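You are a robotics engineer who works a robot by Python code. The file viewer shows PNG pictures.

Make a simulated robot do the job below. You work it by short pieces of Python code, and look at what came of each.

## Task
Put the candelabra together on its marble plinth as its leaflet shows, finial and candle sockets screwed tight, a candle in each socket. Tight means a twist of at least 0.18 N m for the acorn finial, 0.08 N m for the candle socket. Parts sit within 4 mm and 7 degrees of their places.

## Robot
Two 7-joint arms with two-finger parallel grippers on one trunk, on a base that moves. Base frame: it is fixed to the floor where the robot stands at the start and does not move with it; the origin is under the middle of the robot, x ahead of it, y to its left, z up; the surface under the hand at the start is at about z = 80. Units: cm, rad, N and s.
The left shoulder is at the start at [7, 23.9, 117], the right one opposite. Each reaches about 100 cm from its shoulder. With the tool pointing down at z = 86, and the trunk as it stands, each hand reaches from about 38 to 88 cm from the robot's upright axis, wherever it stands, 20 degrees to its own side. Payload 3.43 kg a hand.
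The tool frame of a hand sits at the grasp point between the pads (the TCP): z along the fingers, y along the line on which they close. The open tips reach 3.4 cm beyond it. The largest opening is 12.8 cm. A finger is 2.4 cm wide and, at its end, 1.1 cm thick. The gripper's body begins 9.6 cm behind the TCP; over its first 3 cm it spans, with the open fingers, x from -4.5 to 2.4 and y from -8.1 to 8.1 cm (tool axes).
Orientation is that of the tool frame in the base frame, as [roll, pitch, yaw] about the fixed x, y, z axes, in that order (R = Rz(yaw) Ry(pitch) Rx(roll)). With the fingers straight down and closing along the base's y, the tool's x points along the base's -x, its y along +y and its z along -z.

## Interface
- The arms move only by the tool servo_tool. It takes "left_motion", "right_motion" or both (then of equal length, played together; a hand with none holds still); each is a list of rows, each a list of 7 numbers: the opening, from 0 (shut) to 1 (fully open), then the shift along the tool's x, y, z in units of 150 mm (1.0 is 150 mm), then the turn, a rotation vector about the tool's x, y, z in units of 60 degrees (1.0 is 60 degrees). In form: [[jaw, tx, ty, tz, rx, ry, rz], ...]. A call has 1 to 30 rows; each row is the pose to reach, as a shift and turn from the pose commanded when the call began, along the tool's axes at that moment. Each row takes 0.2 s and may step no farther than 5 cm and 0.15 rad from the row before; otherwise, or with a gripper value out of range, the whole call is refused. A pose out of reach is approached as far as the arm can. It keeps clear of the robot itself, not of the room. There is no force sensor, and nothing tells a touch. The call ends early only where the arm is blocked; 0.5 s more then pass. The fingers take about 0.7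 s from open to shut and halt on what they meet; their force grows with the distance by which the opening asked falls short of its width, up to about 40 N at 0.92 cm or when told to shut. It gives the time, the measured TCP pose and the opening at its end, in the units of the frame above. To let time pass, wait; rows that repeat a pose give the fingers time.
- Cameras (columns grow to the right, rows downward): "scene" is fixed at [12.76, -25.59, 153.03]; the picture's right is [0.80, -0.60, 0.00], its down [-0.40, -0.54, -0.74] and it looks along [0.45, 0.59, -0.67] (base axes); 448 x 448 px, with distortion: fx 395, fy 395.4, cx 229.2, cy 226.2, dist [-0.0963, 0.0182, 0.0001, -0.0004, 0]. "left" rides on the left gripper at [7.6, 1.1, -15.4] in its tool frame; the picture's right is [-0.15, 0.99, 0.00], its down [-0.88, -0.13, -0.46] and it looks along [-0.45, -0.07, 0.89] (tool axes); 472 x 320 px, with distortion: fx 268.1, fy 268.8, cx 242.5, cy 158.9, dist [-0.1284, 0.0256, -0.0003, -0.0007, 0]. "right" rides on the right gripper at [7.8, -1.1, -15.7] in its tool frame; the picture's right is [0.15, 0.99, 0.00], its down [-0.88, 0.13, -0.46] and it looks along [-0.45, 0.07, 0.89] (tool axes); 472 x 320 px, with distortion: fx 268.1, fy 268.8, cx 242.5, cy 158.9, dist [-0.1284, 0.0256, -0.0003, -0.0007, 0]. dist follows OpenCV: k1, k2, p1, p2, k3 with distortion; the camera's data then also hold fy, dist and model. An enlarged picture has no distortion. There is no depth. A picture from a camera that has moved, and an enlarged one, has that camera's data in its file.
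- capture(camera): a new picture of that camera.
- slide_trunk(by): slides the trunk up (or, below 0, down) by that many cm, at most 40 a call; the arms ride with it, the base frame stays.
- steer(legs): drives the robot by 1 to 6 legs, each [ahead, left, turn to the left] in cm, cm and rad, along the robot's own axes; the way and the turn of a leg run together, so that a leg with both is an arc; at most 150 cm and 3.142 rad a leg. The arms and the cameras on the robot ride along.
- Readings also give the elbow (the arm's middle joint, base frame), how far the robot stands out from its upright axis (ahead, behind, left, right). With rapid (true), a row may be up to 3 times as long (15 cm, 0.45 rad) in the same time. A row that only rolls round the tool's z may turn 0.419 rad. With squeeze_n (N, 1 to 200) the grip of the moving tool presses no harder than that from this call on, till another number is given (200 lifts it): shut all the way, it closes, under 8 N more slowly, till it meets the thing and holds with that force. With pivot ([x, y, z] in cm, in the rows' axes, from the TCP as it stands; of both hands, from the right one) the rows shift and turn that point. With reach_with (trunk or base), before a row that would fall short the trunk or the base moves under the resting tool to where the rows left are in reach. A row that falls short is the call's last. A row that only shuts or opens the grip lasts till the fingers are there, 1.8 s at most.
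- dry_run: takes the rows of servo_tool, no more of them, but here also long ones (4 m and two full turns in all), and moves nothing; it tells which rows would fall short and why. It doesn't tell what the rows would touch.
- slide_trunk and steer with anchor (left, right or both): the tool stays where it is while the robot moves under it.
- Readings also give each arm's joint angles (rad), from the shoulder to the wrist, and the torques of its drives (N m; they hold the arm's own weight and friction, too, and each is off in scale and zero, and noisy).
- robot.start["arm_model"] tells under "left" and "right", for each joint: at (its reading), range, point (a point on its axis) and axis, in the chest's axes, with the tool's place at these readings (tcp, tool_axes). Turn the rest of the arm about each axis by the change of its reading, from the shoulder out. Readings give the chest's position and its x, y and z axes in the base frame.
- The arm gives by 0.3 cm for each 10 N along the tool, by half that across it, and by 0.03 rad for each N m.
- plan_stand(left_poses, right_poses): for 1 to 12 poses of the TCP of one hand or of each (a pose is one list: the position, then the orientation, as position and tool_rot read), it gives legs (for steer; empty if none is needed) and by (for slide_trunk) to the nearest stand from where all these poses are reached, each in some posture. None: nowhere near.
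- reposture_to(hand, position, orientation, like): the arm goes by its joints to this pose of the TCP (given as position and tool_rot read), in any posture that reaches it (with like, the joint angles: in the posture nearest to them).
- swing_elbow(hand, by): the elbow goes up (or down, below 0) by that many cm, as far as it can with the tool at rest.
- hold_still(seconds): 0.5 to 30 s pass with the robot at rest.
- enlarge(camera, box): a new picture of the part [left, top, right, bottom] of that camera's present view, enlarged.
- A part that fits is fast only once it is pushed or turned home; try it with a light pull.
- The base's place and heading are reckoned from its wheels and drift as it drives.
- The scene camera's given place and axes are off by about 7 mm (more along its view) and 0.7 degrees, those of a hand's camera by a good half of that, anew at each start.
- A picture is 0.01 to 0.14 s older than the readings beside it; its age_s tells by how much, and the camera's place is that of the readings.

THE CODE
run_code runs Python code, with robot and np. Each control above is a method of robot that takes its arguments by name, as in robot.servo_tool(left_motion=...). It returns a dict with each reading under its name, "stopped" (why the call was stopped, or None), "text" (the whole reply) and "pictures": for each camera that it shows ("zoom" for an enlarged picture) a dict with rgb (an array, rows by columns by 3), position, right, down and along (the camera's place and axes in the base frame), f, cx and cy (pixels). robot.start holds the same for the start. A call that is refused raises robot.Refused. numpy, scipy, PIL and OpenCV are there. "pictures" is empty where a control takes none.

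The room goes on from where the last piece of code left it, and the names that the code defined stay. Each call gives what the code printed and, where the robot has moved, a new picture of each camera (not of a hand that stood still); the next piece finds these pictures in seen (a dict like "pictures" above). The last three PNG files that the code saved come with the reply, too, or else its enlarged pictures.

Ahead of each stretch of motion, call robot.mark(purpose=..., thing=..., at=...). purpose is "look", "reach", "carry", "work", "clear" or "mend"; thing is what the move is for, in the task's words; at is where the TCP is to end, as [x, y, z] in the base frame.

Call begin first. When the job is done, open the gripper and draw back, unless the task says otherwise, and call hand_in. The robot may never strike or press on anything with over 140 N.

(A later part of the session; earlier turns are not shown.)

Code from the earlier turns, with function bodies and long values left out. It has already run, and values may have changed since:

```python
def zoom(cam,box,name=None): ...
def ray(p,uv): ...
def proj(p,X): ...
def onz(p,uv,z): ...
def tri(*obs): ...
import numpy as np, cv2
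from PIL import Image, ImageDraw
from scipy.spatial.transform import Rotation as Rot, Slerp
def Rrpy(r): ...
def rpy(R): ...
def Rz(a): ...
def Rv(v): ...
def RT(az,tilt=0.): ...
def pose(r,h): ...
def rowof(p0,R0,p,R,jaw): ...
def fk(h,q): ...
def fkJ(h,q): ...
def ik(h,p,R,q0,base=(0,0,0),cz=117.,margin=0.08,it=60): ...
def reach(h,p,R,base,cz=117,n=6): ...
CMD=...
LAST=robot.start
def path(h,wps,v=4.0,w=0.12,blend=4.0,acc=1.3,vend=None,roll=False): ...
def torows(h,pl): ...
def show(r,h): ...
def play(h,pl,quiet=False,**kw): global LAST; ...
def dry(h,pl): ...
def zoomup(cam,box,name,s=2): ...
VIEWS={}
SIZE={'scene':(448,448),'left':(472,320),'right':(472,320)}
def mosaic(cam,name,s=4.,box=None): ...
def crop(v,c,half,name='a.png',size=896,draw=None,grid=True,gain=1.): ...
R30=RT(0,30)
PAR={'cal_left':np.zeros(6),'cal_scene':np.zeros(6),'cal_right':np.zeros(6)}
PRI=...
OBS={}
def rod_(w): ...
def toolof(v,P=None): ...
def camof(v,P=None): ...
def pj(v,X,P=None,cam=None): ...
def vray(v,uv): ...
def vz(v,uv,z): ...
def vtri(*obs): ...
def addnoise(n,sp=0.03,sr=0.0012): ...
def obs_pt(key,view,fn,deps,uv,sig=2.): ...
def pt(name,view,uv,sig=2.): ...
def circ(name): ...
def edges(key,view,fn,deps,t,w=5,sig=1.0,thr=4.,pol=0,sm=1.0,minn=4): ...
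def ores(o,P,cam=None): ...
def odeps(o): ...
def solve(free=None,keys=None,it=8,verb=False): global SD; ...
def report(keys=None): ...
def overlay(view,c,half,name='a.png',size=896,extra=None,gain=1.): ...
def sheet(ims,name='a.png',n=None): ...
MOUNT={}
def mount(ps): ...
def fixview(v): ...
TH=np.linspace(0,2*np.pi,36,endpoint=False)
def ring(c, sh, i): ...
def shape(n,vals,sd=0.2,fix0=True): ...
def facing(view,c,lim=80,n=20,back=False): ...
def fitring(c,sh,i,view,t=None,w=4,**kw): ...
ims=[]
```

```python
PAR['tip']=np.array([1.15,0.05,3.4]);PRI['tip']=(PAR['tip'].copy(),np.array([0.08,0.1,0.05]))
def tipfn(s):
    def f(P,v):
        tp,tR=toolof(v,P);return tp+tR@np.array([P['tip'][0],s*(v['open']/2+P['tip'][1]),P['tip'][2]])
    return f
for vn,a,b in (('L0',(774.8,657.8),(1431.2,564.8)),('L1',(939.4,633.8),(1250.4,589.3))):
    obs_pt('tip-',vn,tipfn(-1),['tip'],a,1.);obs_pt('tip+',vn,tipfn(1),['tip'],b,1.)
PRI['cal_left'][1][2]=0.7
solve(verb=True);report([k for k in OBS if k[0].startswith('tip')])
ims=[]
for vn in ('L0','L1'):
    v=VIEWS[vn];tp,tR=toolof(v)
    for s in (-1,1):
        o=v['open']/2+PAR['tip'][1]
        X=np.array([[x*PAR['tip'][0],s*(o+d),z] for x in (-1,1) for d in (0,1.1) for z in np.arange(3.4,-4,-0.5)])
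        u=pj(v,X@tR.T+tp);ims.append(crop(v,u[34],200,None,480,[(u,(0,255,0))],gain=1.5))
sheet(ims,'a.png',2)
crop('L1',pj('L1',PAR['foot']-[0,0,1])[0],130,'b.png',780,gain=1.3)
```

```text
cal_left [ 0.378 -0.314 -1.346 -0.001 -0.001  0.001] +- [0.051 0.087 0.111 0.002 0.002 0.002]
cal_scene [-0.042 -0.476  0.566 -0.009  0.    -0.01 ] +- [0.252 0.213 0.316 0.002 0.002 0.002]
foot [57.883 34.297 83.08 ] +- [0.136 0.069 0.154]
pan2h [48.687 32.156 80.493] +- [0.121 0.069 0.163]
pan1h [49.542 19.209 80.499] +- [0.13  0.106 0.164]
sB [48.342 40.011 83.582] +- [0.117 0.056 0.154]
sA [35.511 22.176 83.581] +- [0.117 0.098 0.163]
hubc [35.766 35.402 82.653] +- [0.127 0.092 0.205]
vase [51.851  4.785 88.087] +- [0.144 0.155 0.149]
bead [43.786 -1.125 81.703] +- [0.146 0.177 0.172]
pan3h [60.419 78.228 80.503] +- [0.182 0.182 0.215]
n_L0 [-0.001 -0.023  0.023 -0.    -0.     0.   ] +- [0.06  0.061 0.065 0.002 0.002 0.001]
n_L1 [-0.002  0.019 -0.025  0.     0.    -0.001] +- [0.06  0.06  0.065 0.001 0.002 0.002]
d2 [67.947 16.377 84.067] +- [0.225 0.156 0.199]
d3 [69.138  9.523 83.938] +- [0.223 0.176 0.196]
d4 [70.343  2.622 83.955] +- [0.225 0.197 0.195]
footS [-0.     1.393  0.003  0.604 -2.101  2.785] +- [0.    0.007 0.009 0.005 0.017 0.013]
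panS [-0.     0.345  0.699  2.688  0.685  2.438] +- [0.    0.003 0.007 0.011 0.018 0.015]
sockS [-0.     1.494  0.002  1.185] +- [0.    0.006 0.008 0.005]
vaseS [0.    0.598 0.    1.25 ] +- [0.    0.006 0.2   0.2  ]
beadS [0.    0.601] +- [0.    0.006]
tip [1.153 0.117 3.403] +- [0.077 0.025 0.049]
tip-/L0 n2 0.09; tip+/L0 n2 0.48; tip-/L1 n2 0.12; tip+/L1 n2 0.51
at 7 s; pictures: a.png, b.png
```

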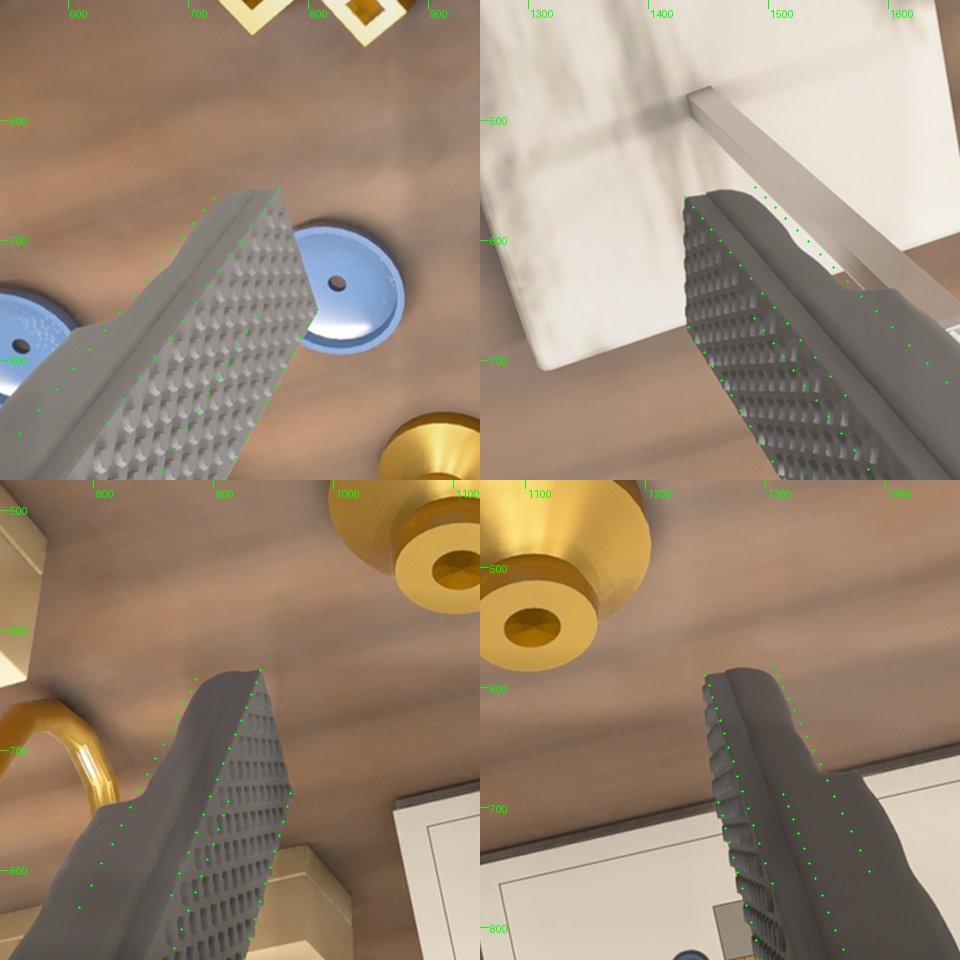

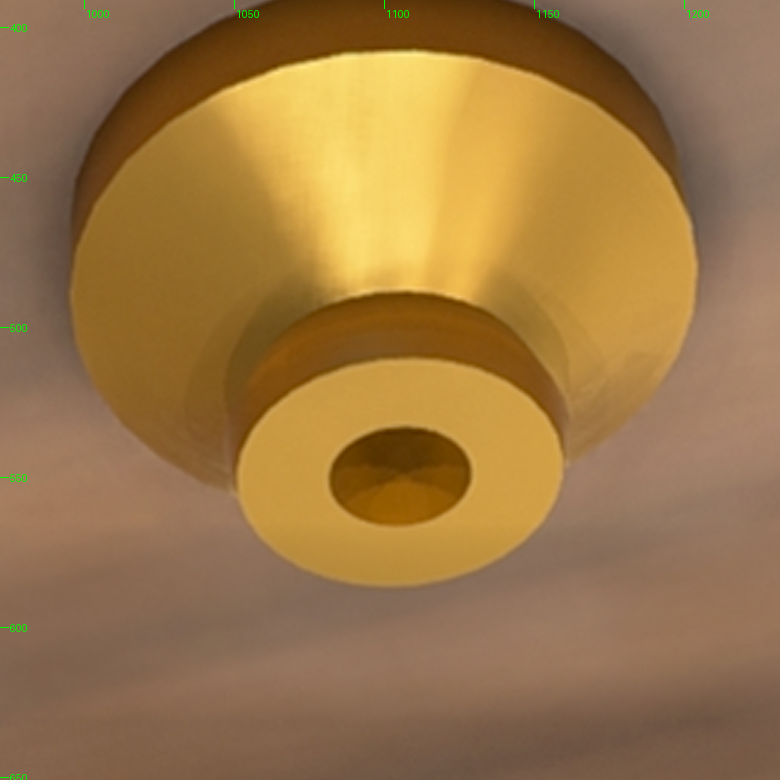

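```python
_mos=mosaic
def mosaic(cam,name,s=4.,box=None):
    v=_mos(cam,name,s,box);fixview(v)
    if cam!='scene':
        addnoise(name,0.06,0.0015);PAR['n_'+name]=np.zeros(6)
        print(name,'tcp',v['tp'],'e',v['tp']-v['cmd'][0],Rot.from_matrix(v['tR']@v['cmd'][1].T).as_rotvec(),'open',v['open'])
    return v
def rawbox(cam,X,m=40):
    p=robot.capture(camera=cam)['pictures'][cam]
    v=dict(cam=cam,name='_',f=1.,cx=0.,cy=0.,position=np.array(p['position']),right=np.array(p['right']),down=np.array(p['down']),along=np.array(p['along']));fixview(v)
    c,R=camof(v);q=dict(p);q.update(position=c,right=R[:,0],down=R[:,1],along=R[:,2])
    u=np.atleast_2d(proj(q,X));W,H=SIZE[cam]
    return [max(0,u[:,0].min()-m),max(0,u[:,1].min()-m),min(W,u[:,0].max()+m),min(H,u[:,1].max()+m)]
def look(cam,name,X,m=40,s=None):
    return mosaic(cam,name,s or (5.6 if cam=='scene' else 4.),rawbox(cam,X,m))
def err(name):
    v=VIEWS[name];tp,tR=toolof(v);return tp-v['cmd'][0],tR@v['cmd'][1].T
e,eR=err('L1');print(e)
corner=PAR['foot']+[-0.45,0,-1.0]
g=corner-R30@[1.15,0,3.4];print(g)
Rc=Rv([0.0015,-0.006,-0.002])@R30
robot.mark(purpose='reach',thing='brass foot',at=list(g))
r=play('left',path('left',[(g-e,Rc,4.4)],v=2.0,acc=0.7))
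look('left','L2',PAR['foot'],70);look('scene','S2',PAR['foot'],25)
sheet([crop('L2',pj('L2',PAR['foot'])[0],250,None,500,[(pj('L2',ring('foot','footS',0)(PAR,TH,None)),(0,255,0))]),crop('S2',pj('S2',PAR['foot'])[0],120,None,500,gain=1.3)])
```

```text
[-0.221 -0.109  0.303]
[56.729 34.297 85.599]
left t 9.2 pos [56.79 34.22 85.57] err [-0.16  -0.186  0.274] rot err [ 0.001 -0.     0.006] open 4.36 stopped None
   q [-1.058, 2.234, 0.499, 2.227, 0.7, -0.808, 1.698] tau [18.16, 9.74, 8.59, -2.23, -0.78, -0.42, 0.09] elbow [32.64, 56.59, 128.3] chest [0.37, 0.0, 116.97]
L2 tcp [56.787 34.328 85.436] e [-0.163 -0.078  0.14 ] [-0.    -0.     0.005] open 4.36
at 9 s; pictures: scene, left, a.png
```

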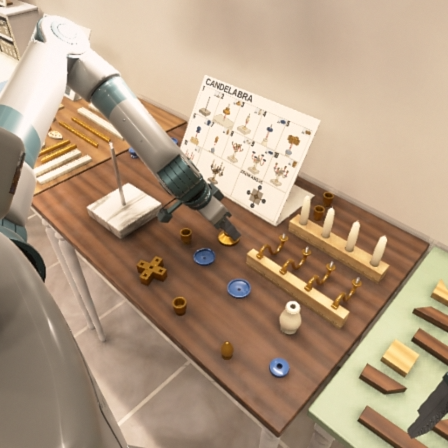

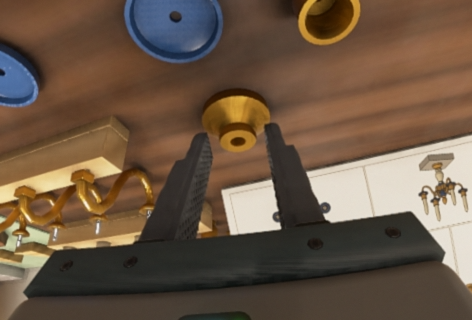

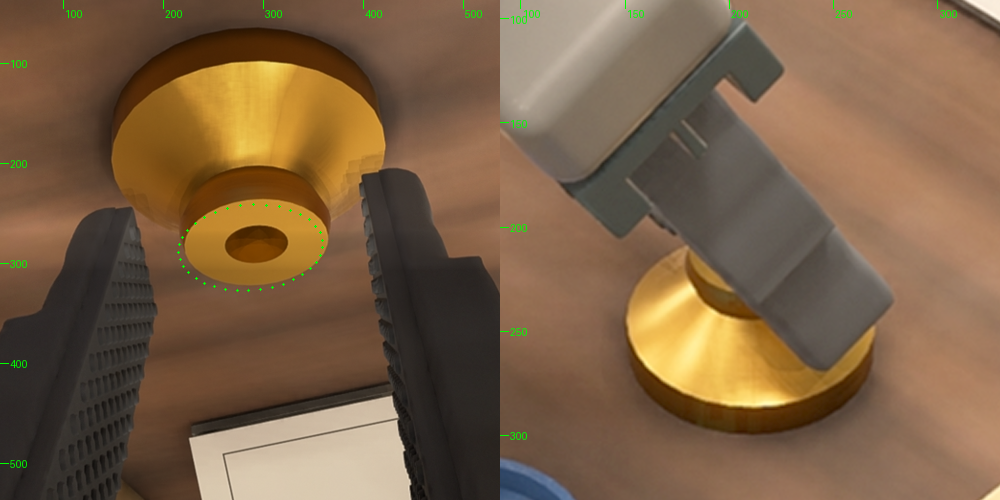

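```python
for n in ('L0','L1','L2'):addnoise(n,0.08,0.002)
for w in (10,4,3):
    fitring('foot','footS',0,'L2',w=w);fitring('foot','footS',1,'L2',w=w);fitring('foot','footS',2,'L2',facing('L2',PAR['foot'],90),w=w)
    solve(['n_L2'])
obs_pt('tip-','L2',tipfn(-1),['tip'],(169.0,244.5),1.5);obs_pt('tip+','L2',tipfn(1),['tip'],(398.5,211.),1.5)
solve();report([k for k in OBS if k[1]=='L2'])
tp,tR=toolof(VIEWS['L2']);print(tp,PAR['foot'],tR.T@(PAR['foot']-tp),'corner',tp+tR@[1.15,0,3.4]-PAR['foot'])
print(PAR['cal_left'],PAR['n_L2'],PAR['n_L1'],PAR['n_L0'],PAR['footS'])
```

```text
foot.0/L2 n36 0.09; foot.1/L2 n36 0.14; foot.2/L2 n20 0.22; tip-/L2 n2 0.32; tip+/L2 n2 0.99
[56.783 34.262 85.497] [57.948 34.335 82.966] [0.273 0.064 2.773] corner [-0.44  -0.064 -0.985]
[ 0.36  -0.308 -1.309 -0.001  0.     0.001] [-0.005 -0.065  0.061  0.     0.    -0.   ] [ 0.003  0.054 -0.087  0.     0.    -0.001] [-0.003  0.007  0.025 -0.    -0.     0.001] [-0.     1.395  0.003  0.608 -2.101  2.789]
at 9 s; pictures: none, as the robot has not moved
```

```python
def grip(h,jaw,n=None,quiet=False):
    kw={} if n is None else dict(squeeze_n=n)
    return play(h,[(CMD[h][0],CMD[h][1],jaw)],quiet=quiet,**kw)
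r=grip('left',0,30)
X,_=vtri(('L0',(1442,484)),('S0',(345,757)));print('base',X,_)
Xt,_=vtri(('L0',(1692,712)),('S0',(277,442)));print('top',Xt,_)
look('scene','S3',[X,Xt],12)
sheet([crop('L0',(1660,680),70,None,500,gain=1.),crop('S3',pj('S3',Xt)[0]+[0,25],50,None,500),crop('L0',(1460,500),50,None,500),crop('S3',pj('S3',X)[0],50,None,500)],'a.png',2)
```

```text
left t 10.2 pos [56.81 34.25 85.59] err [-0.14  -0.156  0.294] rot err [ 0.001 -0.     0.006] open 2.89 stopped None
   q [-1.056, 2.234, 0.497, 2.227, 0.703, -0.806, 1.696] tau [17.84, 9.21, 8.51, -1.5, -0.68, -0.29, 0.02] elbow [32.64, 56.59, 128.3] chest [0.39, 0.01, 116.97]
base [40.308 59.49  83.471] [0.032 0.032]
top [ 40.546  59.792 102.94 ] [0.015 0.015]
at 10 s; pictures: scene, left, a.png
```

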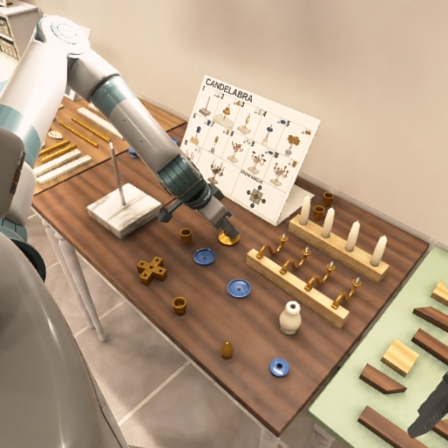

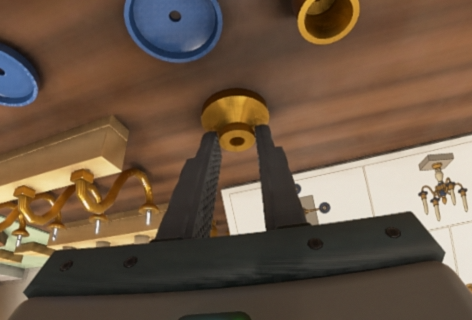

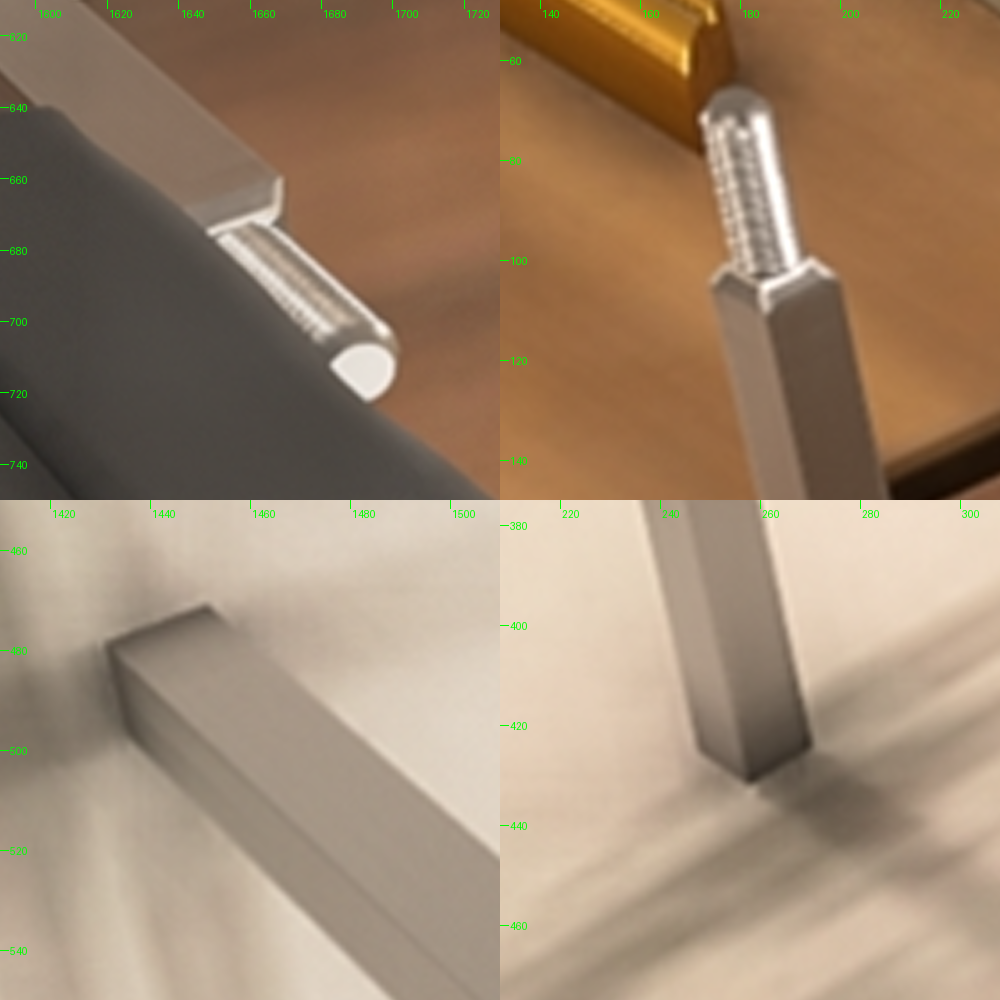

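```python
PAR['rod']=np.array([40.45,59.7,83.4,0.22]);PAR['rodS']=np.array([0.4,17.5,19.6,0.3])  # half width, shoulder, tip, stud radius
PRI['rodS']=(PAR['rodS'].copy(),np.array([.05,1,1,.03]))
def rodpt(sx,sy,lev):
    return lambda P,v:P['rod'][:3]+Rz(P['rod'][3])@np.array([sx*P['rodS'][0],sy*P['rodS'][0],0 if lev==0 else P['rodS'][lev]])
for vn,sx,sy,lev,uv in [('L0',-1,-1,0,(1431.3,478.5)),('L0',-1,1,0,(1451.3,471)),('L0',1,-1,0,(1435.5,497.5)),('S3',-1,1,0,(247.5,424)),('S3',-1,-1,0,(258,431.5)),('S3',1,-1,0,(270,424.3)),
  ('L0',0,0,2,(1691.5,714.5)),('S3',0,0,2,(179.5,68.5)),('L0',-1,1,1,(1668.5,659.5)),('S3',-1,1,1,(174.3,105.5)),('S3',-1,-1,1,(185,110)),('S3',1,-1,1,(199.5,103.7))]:
    obs_pt('rod%d%d%d'%(sx,sy,lev),vn,rodpt(sx,sy,lev),['rod','rodS'],uv,0.7)
def rodedge(sx,sy):
    return lambda P,t,v:P['rod'][:3]+np.stack([0*t+sx*P['rodS'][0],0*t+sy*P['rodS'][0],t],1)@Rz(P['rod'][3]).T
solve(['rod','rodS'])
edges('rode-+','S3',rodedge(-1,1),['rod','rodS'],np.linspace(0.5,17,25),w=3);edges('rode+-','S3',rodedge(1,-1),['rod','rodS'],np.linspace(0.5,17,25),w=3)
edges('rode-+','L0',rodedge(-1,1),['rod','rodS'],np.linspace(0.5,17,25),w=3);edges('rode+-','L0',rodedge(1,-1),['rod','rodS'],np.linspace(0.5,6,10),w=3)
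solve();report([k for k in OBS if k[0].startswith('rod')]);print(PAR['rod'],SD['rod'],PAR['rodS'],PAR['cal_left'],PAR['cal_scene'],PAR['foot'])
for c in [(807,102),(600,182),(660,356),(839,295)]:print(vz('L0',np.array(c)*2187/1100,PAR['rod'][2]))
look('left','L3',PAR['foot'],70)
crop('L3',pj('L3',PAR['foot'])[0],200,'a.png',600,[(pj('L3',ring('foot','footS',i)(PAR,TH,None)),(0,255,0)) for i in (0,2)])
```

```text
rod-1-10/L0 n2 0.25; rod-110/L0 n2 0.25; rod1-10/L0 n2 0.47; rod-110/S3 n2 0.56; rod-1-10/S3 n2 0.37; rod1-10/S3 n2 0.64; rod002/L0 n2 0.48; rod002/S3 n2 1.14; rod-111/L0 n2 0.38; rod-111/S3 n2 0.98; rod-1-11/S3 n2 0.96; rod1-11/S3 n2 0.16; rode-+/S3 n24 0.41; rode+-/S3 n25 0.24; rode-+/L0 n24 0.09; rode+-/L0 n10 0.18
[40.354 59.537 83.547  0.222] [0.107 0.083 0.136 0.017] [ 0.392 18.055 19.851  0.3  ] [ 0.349 -0.321 -1.302 -0.001  0.001  0.001] [ 0.105 -0.343  0.518 -0.008 -0.001 -0.01 ] [57.965 34.34  82.962]
[31.524 65.03  83.547]
[34.572 50.676 83.547]
[49.002 53.981 83.547]
[45.748 68.261 83.547]
L3 tcp [56.807 34.364 85.45 ] e [-0.142 -0.042  0.154] [0.    0.001 0.006] open 2.89
at 10 s; pictures: a.png
```

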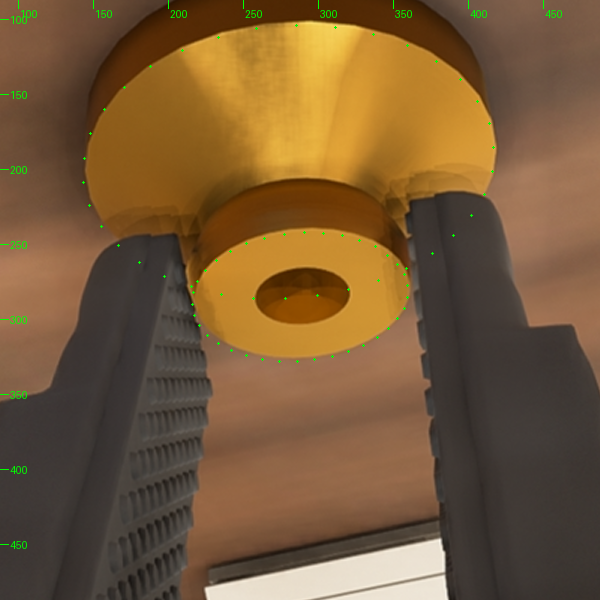

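```python
def fixview(v):
    if v['cam']=='scene':return
    R=Rot.from_matrix(np.stack([v['right'],v['down'],v['along']],1)).as_matrix();mp,mR=MOUNT[v['cam']]
    tR=R@mR.T;tp=v['position']-tR@mp
    if 'tp' in v:
        v.setdefault('rd',(v['tp'].copy(),v['tR'].copy()));v['cd']=(tp,tR)
        tp=(tp+v['rd'][0])/2;tR=Rot.from_matrix([tR,v['rd'][1]]).mean().as_matrix()
    v['tp'],v['tR']=tp,tR
VIEWS['L0']['rd']=(np.array([37.10,47.49,107.62]),VIEWS['L0']['tR'].copy())
VIEWS['L1']['rd']=(np.array([53.16,34.33,92.15]),VIEWS['L1']['tR'].copy())
VIEWS['L2']['rd']=(np.array([56.79,34.22,85.57]),VIEWS['L2']['tR'].copy())
VIEWS['L3']['rd']=(np.array([56.81,34.25,85.59]),VIEWS['L3']['tR'].copy())
for n in ('L0','L1','L2','L3'):fixview(VIEWS[n]);addnoise(n,0.05,0.0015)
solve();print(PAR['rod'],PAR['foot'],PAR['n_L1'],PAR['n_L2'],PAR['cal_left'])
tip=PAR['rod'][:3]+[0,0,PAR['rodS'][2]]
c0=CMD['left'][0].copy()
d=tip+[0,0,2.8+1.3]-(PAR['foot']+[0,-0.06,0])
hov=c0+d;print(hov)
pl=path('left',[(c0+[0,0,7],None,None,2.5),(hov+[5,-9,2.0],None,None),(hov+[0,0,1.5],None,None,3),(hov,None,None,1.5)],acc=1.0)
dry('left',pl)
robot.mark(purpose='carry',thing='brass foot',at=list(hov-[0,0,21]))
r=play('left',pl)
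look('left','L4',[tip+[0,0,4],tip-[0,0,8]],70);look('scene','S4',[tip+[0,0,4],tip-[0,0,6]],25)
sheet([crop('L4',pj('L4',tip+[0,0,1])[0],250,None,550),crop('S4',pj('S4',tip+[0,0,1])[0],110,None,550,gain=1.2)])
```

```text
[40.359 59.552 83.581  0.221] [57.962 34.335 83.001] [-0.017  0.026 -0.056  0.     0.    -0.001] [ 0.016 -0.011  0.035  0.     0.    -0.   ] [ 0.357 -0.329 -1.328 -0.001  0.     0.002]
[ 39.347  59.683 109.84 ]
18 rows: every row is in reach
left t 15.3 pos [ 39.01  59.6  110.08] err [-0.337 -0.083  0.24 ] rot err [-0.005 -0.    -0.001] open 0.01 stopped None
   q [0.749, 2.175, -0.773, 2.145, 1.899, -0.873, 0.148] tau [0.57, 18.95, 10.11, -5.44, -0.44, 0.37, 0.08] elbow [-6.42, 60.53, 135.14] chest [0.12, 0.1, 117.06]
L4 tcp [ 39.009  59.595 110.073] e [-0.338 -0.088  0.233] [-0.006  0.001  0.   ] open 0.01
at 15 s; pictures: scene, left, a.png
```

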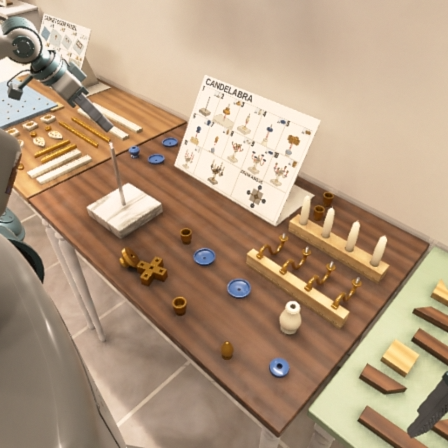

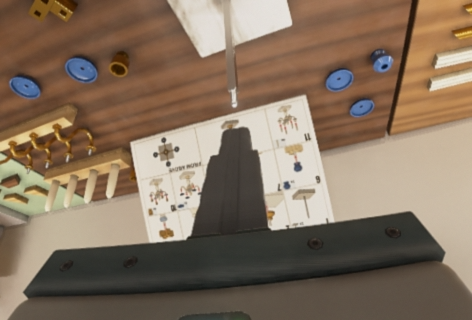

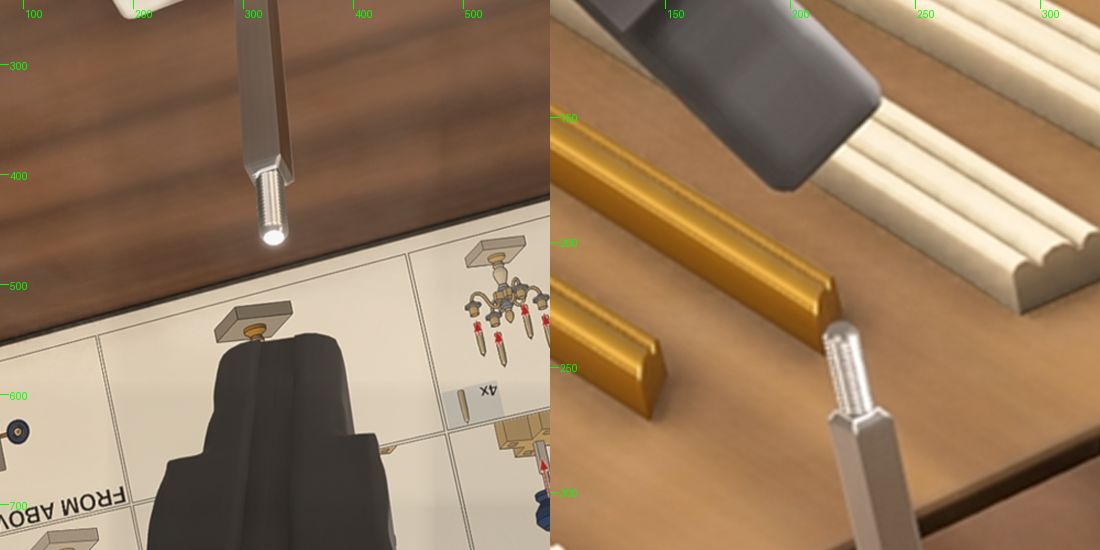

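```python
mosaic('scene','S4b',5,[60,130,410,400])
mosaic('left','L4b',4,[0,0,472,250])
crop('S4b',pj('S4b',[33,40,82])[0],130,'a.png',800,gain=1.2)
v=VIEWS['L4b'];h,w=v['rgb'].shape[:2];crop(v,(w/2,h/2),(w/2,h/2),'b.png',1100)
a=VIEWS['S0'];b=VIEWS['S4b']
M=np.array([[1,0,b['cx']-a['cx']],[0,1,b['cy']-a['cy']]]);aw=cv2.warpAffine(a['rgb'],M,b['rgb'].shape[1::-1])
Image.fromarray(np.clip(2*abs(aw.astype(int)-b['rgb']),0,255).astype(np.uint8)).resize((900,int(900*aw.shape[0]/aw.shape[1]))).save('c.png')
```

```text
L4b tcp [ 39.009  59.595 110.073] e [-0.338 -0.088  0.233] [-0.006  0.001  0.   ] open 0.01
at 15 s; pictures: a.png, b.png, c.png
```

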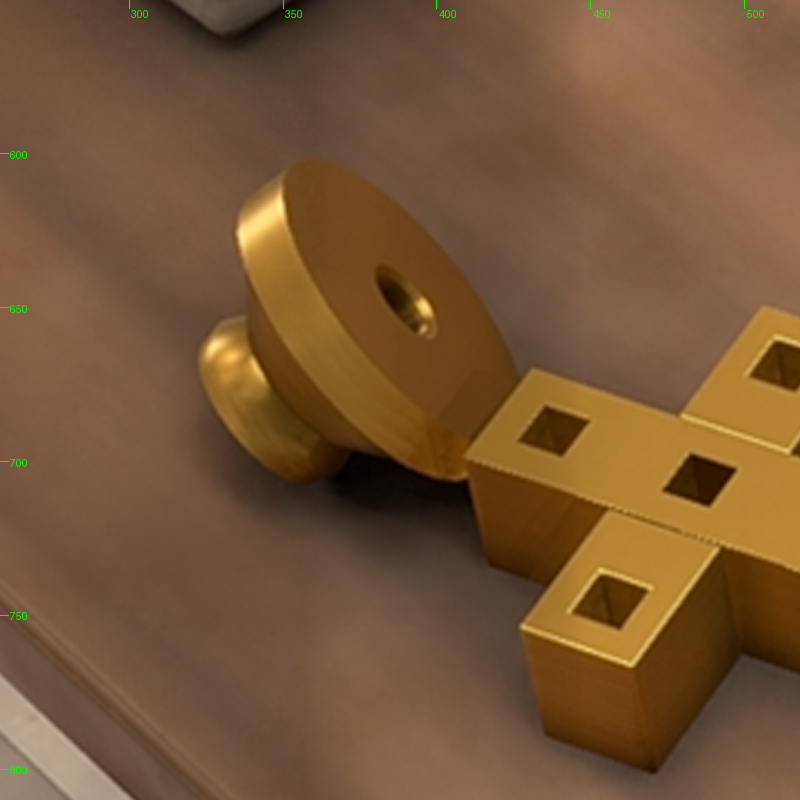

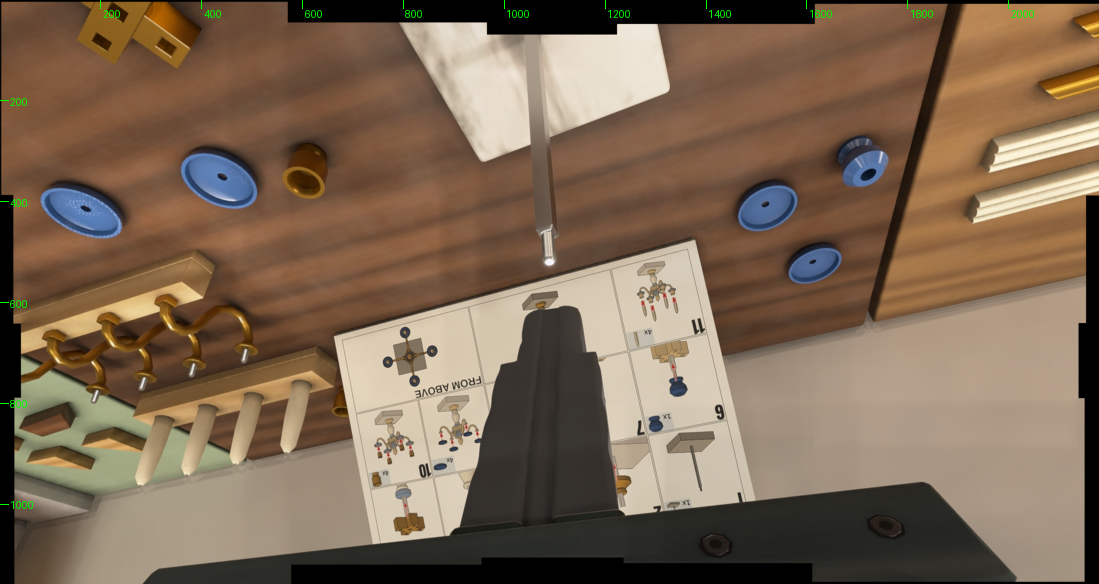

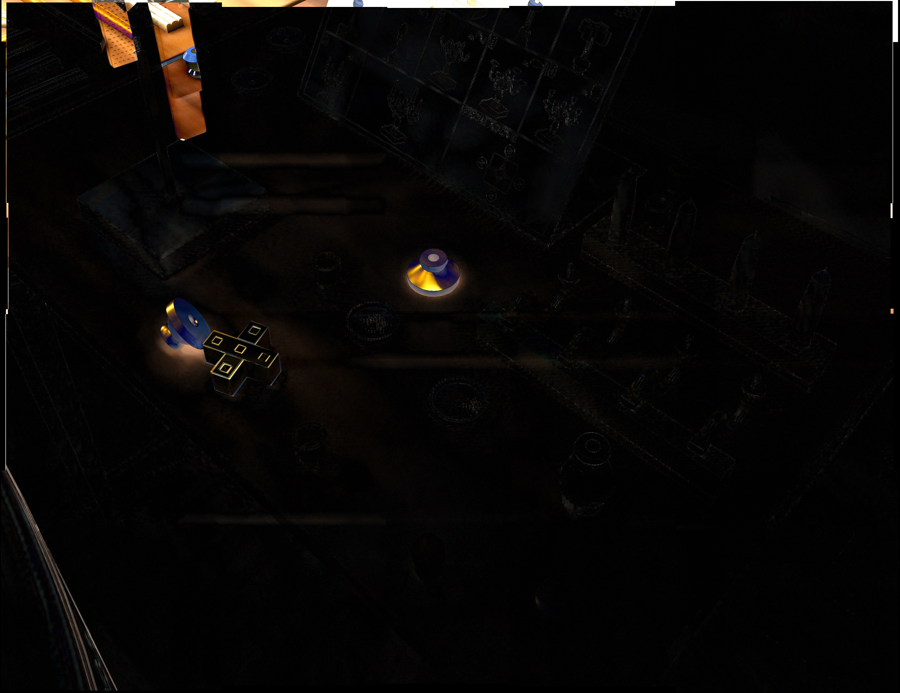

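```python
for k in [k for k in OBS if k[0].startswith('hubc')]:del OBS[k]
addnoise('L4b',0.05,0.0015)
PAR['pan4h']=vz('S0',np.array([350,271])*1817/1100,80.5)
for w in (9,4,3):
    for c in ('pan1h','pan2h','pan3h'):
        fitring(c,'panS',0,'L4b',w=w)
        if w<9: fitring(c,'panS',1,'L4b',w=w)
    fitring('sB','sockS',0,'L4b',w=min(w,4));fitring('sB','sockS',1,'L4b',w=min(w,4))
    solve(['n_L4b'])
v=VIEWS['L4b'];dx=np.array([v['cx']-VIEWS['L4']['cx'],v['cy']-VIEWS['L4']['cy']])
obs_pt('rod002','L4b',rodpt(0,0,2),['rod','rodS'],np.array([327.5,456.5])+dx,1.)
edges('rode-+','L4b',rodedge(-1,1),['rod','rodS'],np.linspace(3,17,25),w=4)
solve();report([k for k in OBS if k[1]=='L4b']);print(PAR['rod'],PAR['rodS'],PAR['cal_left'],PAR['cal_scene'],PAR['n_L4b'],PAR['pan2h'],PAR['pan3h'])
# lying foot: base centre, azimuth and elevation of the axis (base->collar)
def frame(az,el):
    a=np.array([np.cos(el)*np.cos(az),np.cos(el)*np.sin(az),np.sin(el)]);u=np.array([-np.sin(az),np.cos(az),0]);return np.stack([u,np.cross(a,u),a],1)
def lring(n,dz,r):
    return lambda P,t,v:P[n][:3]+np.stack([r*np.cos(t),r*np.sin(t),0*t+dz],1)@frame(P[n][3],P[n][4]).T
ZT=80.2
b=vz('S4b',(390,647.5),ZT+2.8*np.cos(0.55));PAR['fl']=np.r_[b,np.pi-0.1,-0.55]
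from scipy.optimize import least_squares
e1=np.array([(360,602),(380,608),(400,625),(415,647),(425,668),(351,612),(354,632),(365,653),(382,674),(398,688)],float)
tt=np.linspace(0,2*np.pi,720)
def f(x):
    P=dict(PAR);P['fl']=x;u=pj('S4b',lring('fl',0,2.8)(P,tt,None))
    return np.r_[[np.linalg.norm(u-e,axis=1).min() for e in e1],pj('S4b',x[:3])[0]-[390,647.5],30*(x[2]-2.8*np.cos(x[4])-ZT)]
s=least_squares(f,PAR['fl'],diff_step=1e-3);PAR['fl']=s.x;print(s.x,s.fun)
PAR['hub']=np.array([35.75,35.3,82.6,np.radians(20)])
hs=[vz('S4b',u,82.6) for u in [(485.7,705.7),(438,690),(457,745),(511,668)]];print(np.array(hs))
print([vz('S4b',u,82.6) for u in [(410,699.5),(431.5,670),(428.5,754),(463.5,766.5)]])
crop('S4b',pj('S4b',[33,40,82])[0],110,'a.png',800,[(pj('S4b',lring('fl',dz,r)(PAR,TH,None)),(0,255,0)) for dz,r in ((0,2.8),(0.7,2.8),(2.5,1.5),(0,0.7))],gain=1.2)
```

```text
pan1h.0/L4b n36 0.27; pan2h.0/L4b n36 0.25; pan3h.0/L4b n36 0.26; sB.0/L4b n36 0.10; sB.1/L4b n36 0.18; pan1h.1/L4b n36 0.21; pan2h.1/L4b n36 0.19; pan3h.1/L4b n36 0.11; rod002/L4b n2 0.34; rode-+/L4b n24 0.20
[40.331 59.569 83.53   0.215] [ 0.393 18.093 19.894  0.3  ] [ 0.357 -0.339 -1.332 -0.001  0.     0.001] [ 0.09  -0.432  0.384 -0.009 -0.001 -0.01 ] [ 0.018  0.001 -0.016 -0.     0.001  0.   ] [48.734 32.177 80.382] [60.467 78.398 80.409]
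[33.793 41.287 82.582  2.835 -0.551] [ 1.237  0.29   0.943  0.301  0.555  0.658  0.335  0.272  0.285  0.437  0.117  1.008 -0.099]
[[35.756 35.255 82.6  ]
 [34.404 37.475 82.6  ]
 [33.529 33.897 82.6  ]
 [37.888 36.672 82.6  ]]
[array([33.057, 37.717, 82.6  ]), array([34.749, 38.813, 82.6  ]), array([32.218, 34.19 , 82.6  ]), array([33.165, 32.574, 82.6  ])]
at 15 s; pictures: a.png
```

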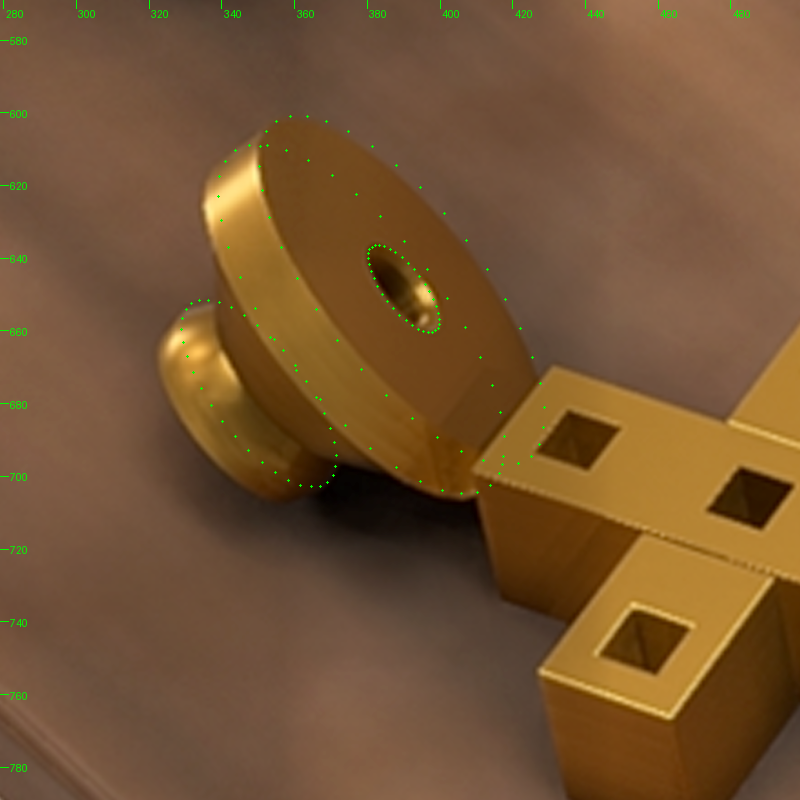

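```python
def fit_lying(vn,ws=(4,3)):
    for w in ws:
        p,_=camof(vn);Fm=frame(*PAR['fl'][3:]);d=Fm.T@(p-PAR['fl'][:3]);a0=np.arctan2(d[1],d[0])
        if d[2]<0:
            edges('fl0',vn,lring('fl',0,2.8),['fl'],TH,w=w)
        edges('fl1',vn,lring('fl',0.88,2.8),['fl'],a0+np.radians(np.linspace(-75,75,18)),w=w)
        solve(['fl'])
PRI['fl']=(PAR['fl'].copy(),np.array([.3,.3,.04,.1,.02]))
fit_lying('S4b');print(PAR['fl']);report([k for k in OBS if k[0][:2]=='fl'])
def grasp_lying(tilt=45,roll=10,dz=0.9,dx=0.1):
    Fm=frame(*PAR['fl'][3:]);a=Fm[:,2];C=PAR['fl'][:3]+0.45*a
    R=Rv(-a*np.radians(-roll))@RT(np.degrees(PAR['fl'][3])-180,tilt)
    if R[2,1]>0: R=Rv(a*np.radians(-roll))@RT(np.degrees(PAR['fl'][3])-180,tilt)
    return C-R@[dx,0,3.4-dz],R,a,C
def fingers(p,R,o):
    X=np.array([[x,s*(o/2+d),z] for s in (-1,1) for x in np.linspace(-1.15,1.15,9) for d in (0,0.5,1.0) for z in np.linspace(3.4,0,12)]);return X@R.T+p
hy=np.arctan2(36.672-33.897,37.888-33.529)
def hubpen(X):
    L=(X-[35.756,35.255,0])@Rz(hy)
    d1=np.minimum(3.55-abs(L[:,0]),1-abs(L[:,1]));d2=np.minimum(3.55-abs(L[:,1]),1-abs(L[:,0]))
    return np.minimum(np.maximum(d1,d2),82.6-X[:,2]).max()
for tilt in (45,52):
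  for roll in (0,6,10,14):
    for dz,dx in ((0.9,0.1),(1.0,0.3),(1.1,0.3)):
        p,R,a,C=grasp_lying(tilt,roll,dz,dx);X=fingers(p,R,6.3);print(tilt,roll,dz,dx,'minz',X[:,2].min().round(2),'hub pen',hubpen(X).round(2))
p,R,a,C=grasp_lying(48,10,1.0,0.3)
al=R.T@a;print('axis in tool',al,np.degrees(np.arctan2(al[0],-al[2])))
def upright(al,psi):
    # tool orientation with the tool-frame axis al vertical and the fingers heading along psi
    zt=np.array([0,0,1.]);hh=zt-al*(al@zt);hh/=np.linalg.norm(hh);A=np.stack([hh,np.cross(al,hh),al],1)
    return Rz(np.radians(psi))@A.T
q=np.array(LAST['left_joint angles'])
for cz in (117,127,135):
    r1=ik('left',p,R,q,cz=cz,it=150);print(cz,'pick',r1[0],round(r1[1],2),r1[2][3])
    for psi in (0,-30):
        Rf=upright(al,psi)
        for sg in (-1,1):
            q0=r1[0].copy();q0[6]+=sg*3
            r2=ik('left',np.array([40.33,59.57,106])-Rf@[0,0,2.4],Rf,q0,cz=cz,it=150);r3=ik('left',np.array([40.33,59.57,85])-Rf@[0,0,2.4],Rf,r2[0],cz=cz,it=150)
            print('   ',psi,sg,r2[0],round(r2[1],2),r3[0],round(r3[1],2),r3[2][3])
```

```text
[33.792 41.307 82.584  2.875 -0.552]
fl0/S4b n31 0.27; fl1/S4b n17 0.43
45 0 0.9 0.1 minz 80.97 hub pen 0.38
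45 0 1.0 0.3 minz 81.04 hub pen 0.39
45 0 1.1 0.3 minz 80.97 hub pen 0.44
45 6 0.9 0.1 minz 80.6 hub pen 0.08
45 6 1.0 0.3 minz 80.68 hub pen 0.2
45 6 1.1 0.3 minz 80.61 hub pen 0.24
45 10 0.9 0.1 minz 80.37 hub pen -0.04
45 10 1.0 0.3 minz 80.44 hub pen -0.01
45 10 1.1 0.3 minz 80.37 hub pen 0.06
45 14 0.9 0.1 minz 80.14 hub pen -0.16
45 14 1.0 0.3 minz 80.21 hub pen -0.15
45 14 1.1 0.3 minz 80.15 hub pen -0.11
52 0 0.9 0.1 minz 80.97 hub pen 0.27
52 0 1.0 0.3 minz 81.06 hub pen 0.4
52 0 1.1 0.3 minz 81.0 hub pen 0.46
52 6 0.9 0.1 minz 80.6 hub pen 0.1
52 6 1.0 0.3 minz 80.7 hub pen 0.1
52 6 1.1 0.3 minz 80.64 hub pen 0.15
52 10 0.9 0.1 minz 80.37 hub pen -0.05
52 10 1.0 0.3 minz 80.46 hub pen -0.0
52 10 1.1 0.3 minz 80.4 hub pen 0.04
52 14 0.9 0.1 minz 80.14 hub pen -0.23
52 14 1.0 0.3 minz 80.24 hub pen -0.14
52 14 1.1 0.3 minz 80.18 hub pen -0.08
axis in tool [ 0.959  0.    -0.282] 73.61126088582894
117 pick [ 1.545  2.049 -2.253  2.433  0.971 -0.27   0.247] 0.18 [-10.864  62.911 115.53 ]
    0 -1 [ 1.57   2.264 -1.7    2.332  1.144 -0.207 -2.789] 0.01 [ 2.026  2.306 -2.449  2.1    0.777 -0.018 -2.889] 0.0 [-16.636  56.91  102.9  ]
    0 1 [ 1.014  2.249 -1.526  2.331  1.924  0.249  2.808] 0.02 [ 1.086  1.865 -2.128  2.1    1.726  0.733  2.729] 0.0 [ -2.838  65.496 120.212]
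    -30 -1 [ 0.439  2.183 -1.311  1.914  0.768  0.92  -2.421] 0.0 [ 0.527  1.78  -1.629  1.707  0.85   0.937 -2.772] 0.01 [  3.587  66.275 122.04 ]
    -30 1 [-0.806  2.431 -1.237  2.084  1.505  1.927  2.922] 7.53 [-1.072  2.085 -0.741  1.843  1.55   1.577  2.922] 4.33 [ 24.587  62.076 124.29 ]
127 pick [ 1.359  1.727 -2.486  2.254 -1.02  -0.316  2.186] 0.01 [  1.49   66.334 125.651]
    0 -1 [ 1.513  2.181 -2.012  2.261 -0.973 -0.162 -0.851] 0.0 [ 2.316  2.486 -2.486  1.898 -1.332  0.414 -0.971] 3.45 [-15.608  51.46  103.004]
    0 1 [ 2.251  2.466 -2.117  2.26   1.339 -0.565  2.922] 0.01 [ 2.316  2.486 -2.486  1.898  1.809 -0.414  2.17 ] 3.44 [-15.605  51.46  103.001]
    -30 -1 [ 2.185  2.245 -2.096  1.853 -0.802  0.901 -1.218] 0.0 [ 2.572  2.448 -2.481  1.5   -0.953  1.054 -1.569] 0.01 [-8.199 52.677 99.059]
    -30 1 [-1.072  2.328 -1.019  1.968  1.582  1.927  2.922] 6.25 [-1.072  1.755 -0.41   1.716  1.398  1.142  2.922] 4.52 [ 13.855  66.054 127.742]
135 pick [ 1.098  1.441 -2.486  2.064 -1.286 -0.627  2.53 ] 0.01 [ 12.166  65.94  129.499]
    0 -1 [ 1.354  1.999 -2.198  2.152 -1.405 -0.502 -0.468] 0.01 [ 0.935  1.323 -2.485  1.673 -1.3   -1.306 -0.258] 0.0 [ 15.149  64.763 125.747]
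    0 1 [ 2.056  2.356 -2.353  2.151  1.274 -0.147  2.916] 0.01 [ 2.424  2.486 -2.486  1.701  1.86  -0.663  2.041] 8.08 [-12.859  51.465 108.735]
    -30 -1 [ 0.976  1.862 -1.884  1.754 -2.513 -0.812  0.569] 0.01 [ 0.905  1.309 -2.442  1.271 -1.943 -1.284  0.157] 0.0 [ 15.45   64.56  125.158]
    -30 1 [-1.072  2.164 -0.825  1.884  1.572  1.685  2.922] 4.56 [ 0.961  1.352 -2.486  1.484  1.4    1.196  2.922] 4.71 [ 14.408  65.106 126.66 ]
at 15 s; pictures: none, as the robot has not moved
```

```python
def turnpath(R0,R1,sg,n=3):
    # intermediate orientations: swing the tool's z the short way, roll about it in direction sg
    z0,z1=R0[:,2],R1[:,2];ax=np.cross(z0,z1);an=np.arctan2(np.linalg.norm(ax),z0@z1);ax=ax/max(np.linalg.norm(ax),1e-9)
    M=(Rv(ax*an)@R0).T@R1;ro=np.arctan2(M[1,0],M[0,0])
    if ro*sg<0: ro+=sg*2*np.pi
    return [Rv(ax*an*k/n)@R0@Rz(ro*k/n) for k in range(1,n+1)],ro
p,R,a,C=grasp_lying(48,11,1.0,0.25);al=R.T@a
def dryw(h,wps,dz=0):
    rows=[rowof(CMD[h][0],CMD[h][1],np.array(p)-[0,0,dz],R,3) for p,R in wps]
    return robot.dry_run(**{h+'_motion':rows})['text']
for dz in (0,8,15):
  for psi in (0,-25):
    for sg in (-1,1):
        Rf=upright(al,psi);Rs,ro=turnpath(R,Rf,sg,4)
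        top=np.array([40.33,59.57,106])-Rf@[0,0,2.4]
        w=[(p-7*R[:,2],R),(p,R),(p+[-1,0,9],R)]+[(p+[-1,0,9]+(top+[-3,-6,1]-p-[-1,0,9])*(k+1)/4,Rs[k]) for k in range(4)]+[(top,Rf),(top-[0,0,10],Rf),(top-[0,0,21],Rf),(top-[0,0,21]-7*Rf[:,2],Rf)]
        print(dz,psi,sg,round(ro,2),dryw('left',w,dz))
```

```text
0 0 -1 -3.18 left hand would fall short: row 3, 4, 5, 6, 7, 8, 9, 10, 11 (row 3: joint 4 at its end (1 is at the shoulder); short by 4.5 cm and 0.0 rad; another posture of the arm reaches the last pose; with reach_with the robot looks for a place from which the rows are in reach)
0 0 1 3.1 left hand would fall short: row 3, 4, 5, 6, 7, 8, 10, 11 (row 3: joint 4 at its end (1 is at the shoulder); short by 4.5 cm and 0.0 rad; another posture of the arm reaches the last pose; with reach_with the robot looks for a place from which the rows are in reach)
0 -25 -1 -2.96 left hand would fall short: row 3, 4 (row 3: joint 4 at its end (1 is at the shoulder); short by 4.5 cm and 0.0 rad; another posture of the arm reaches the last pose; with reach_with the robot looks for a place from which the rows are in reach)
0 -25 1 3.32 left hand would fall short: row 3, 4 (row 3: joint 4 at its end (1 is at the shoulder); short by 4.5 cm and 0.0 rad; another posture of the arm reaches the last pose; with reach_with the robot looks for a place from which the rows are in reach)
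8 0 -1 -3.18 left hand would fall short: row 7, 8, 9, 10, 11 (row 7: joint 4 at its end (1 is at the shoulder); short by 2.8 cm and 3.403 rad; another posture of the arm reaches the last pose; with reach_with the robot looks for a place from which the rows are in reach)
8 0 1 3.1 left hand would fall short: row 7, 8, 9, 10, 11 (row 7: joint 4, 7 at its end (1 is at the shoulder); short by 3.4 cm and 0.646 rad; another posture of the arm reaches the last pose; with reach_with the robot looks for a place from which the rows are in reach)
8 -25 -1 -2.96 every row is in reach
8 -25 1 3.32 every row is in reach
15 0 -1 -3.18 left hand would fall short: row 7, 8, 9, 10, 11 (row 7: joint 4 at its end (1 is at the shoulder); short by 2.6 cm and 3.229 rad; another posture of the arm reaches the last pose; with reach_with the robot looks for a place from which the rows are in reach)
15 0 1 3.1 left hand would fall short: row 7, 8, 9, 10, 11 (row 7: joint 1, 7 at its end (1 is at the shoulder); short by 2.2 cm and 0.419 rad; another posture of the arm reaches the last pose; with reach_with the robot looks for a place from which the rows are in reach)
15 -25 -1 -2.96 every row is in reach
15 -25 1 3.32 every row is in reach
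at 15 s; pictures: scene
```

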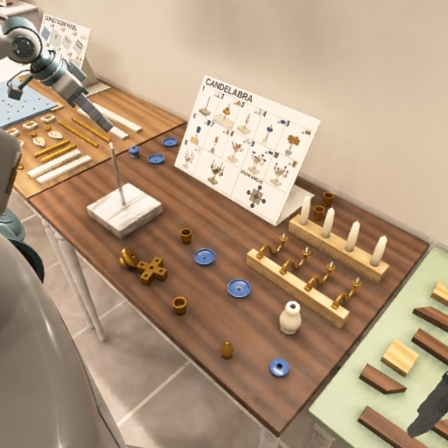

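```python
CMD['left'][0]=CMD['left'][0]+[-0.22,-0.11,0.24]
robot.mark(purpose='mend',thing='brass foot',at=list(p))
r=robot.slide_trunk(by=12,anchor='left');LAST=r;show(r,'left');print(r['right_position'])
CMD['right'][0]=np.array(r['right_position'])
pre=p-6.5*R[:,2]
pl=path('left',[(CMD['left'][0]+[-6,-6,-2],None,3.0),(pre,R,7.0)],acc=1.0)
d=dry('left',pl)
if 'every row' in d['text']:
    r=play('left',pl)
    look('left','L5',[PAR['fl'][:3],[35.7,35.3,82.6],[40,59,84],[48,40,83]],60)
    v=VIEWS['L5'];h,w=v['rgb'].shape[:2];crop(v,(w/2,h/2),(w/2,h/2),'a.png',1100,[(pj('L5',lring('fl',dz,r_)(PAR,TH,None)),(0,255,0)) for dz,r_ in ((0,2.8),(0.88,2.8),(3.0,1.39),(3.0,0.6))])
```

```text
left t 17.6 pos [ 39.02  59.65 110.06] err [-0.107  0.077 -0.02 ] rot err [-0.007 -0.    -0.002] open 0.01 stopped None
   q [0.693, 2.087, -1.042, 2.213, 1.569, -0.607, 0.312] tau [2.15, 19.4, 9.35, -3.77, -0.49, 0.3, 0.07] elbow [-3.63, 62.78, 144.28] chest [0.18, 0.09, 129.16]
[38.0, -32.11, 122.17]
12 rows: every row is in reach
left t 20.4 pos [27.62 44.74 88.35] err [-0.095  0.073 -0.004] rot err [ 0.002 -0.002  0.001] open 7.02 stopped None
   q [1.529, 2.033, -2.508, 2.274, 0.38, -0.014, 0.661] tau [-4.11, 2.58, 6.63, 1.69, -0.32, 0.52, -0.01] elbow [-10.73, 63.0, 127.32] chest [0.17, 0.17, 129.06]
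L5 tcp [27.606 44.7   88.365] e [-0.109  0.033  0.011] [ 0.    -0.002  0.002] open 7.02
at 20 s; pictures: scene, right, left, a.png
```

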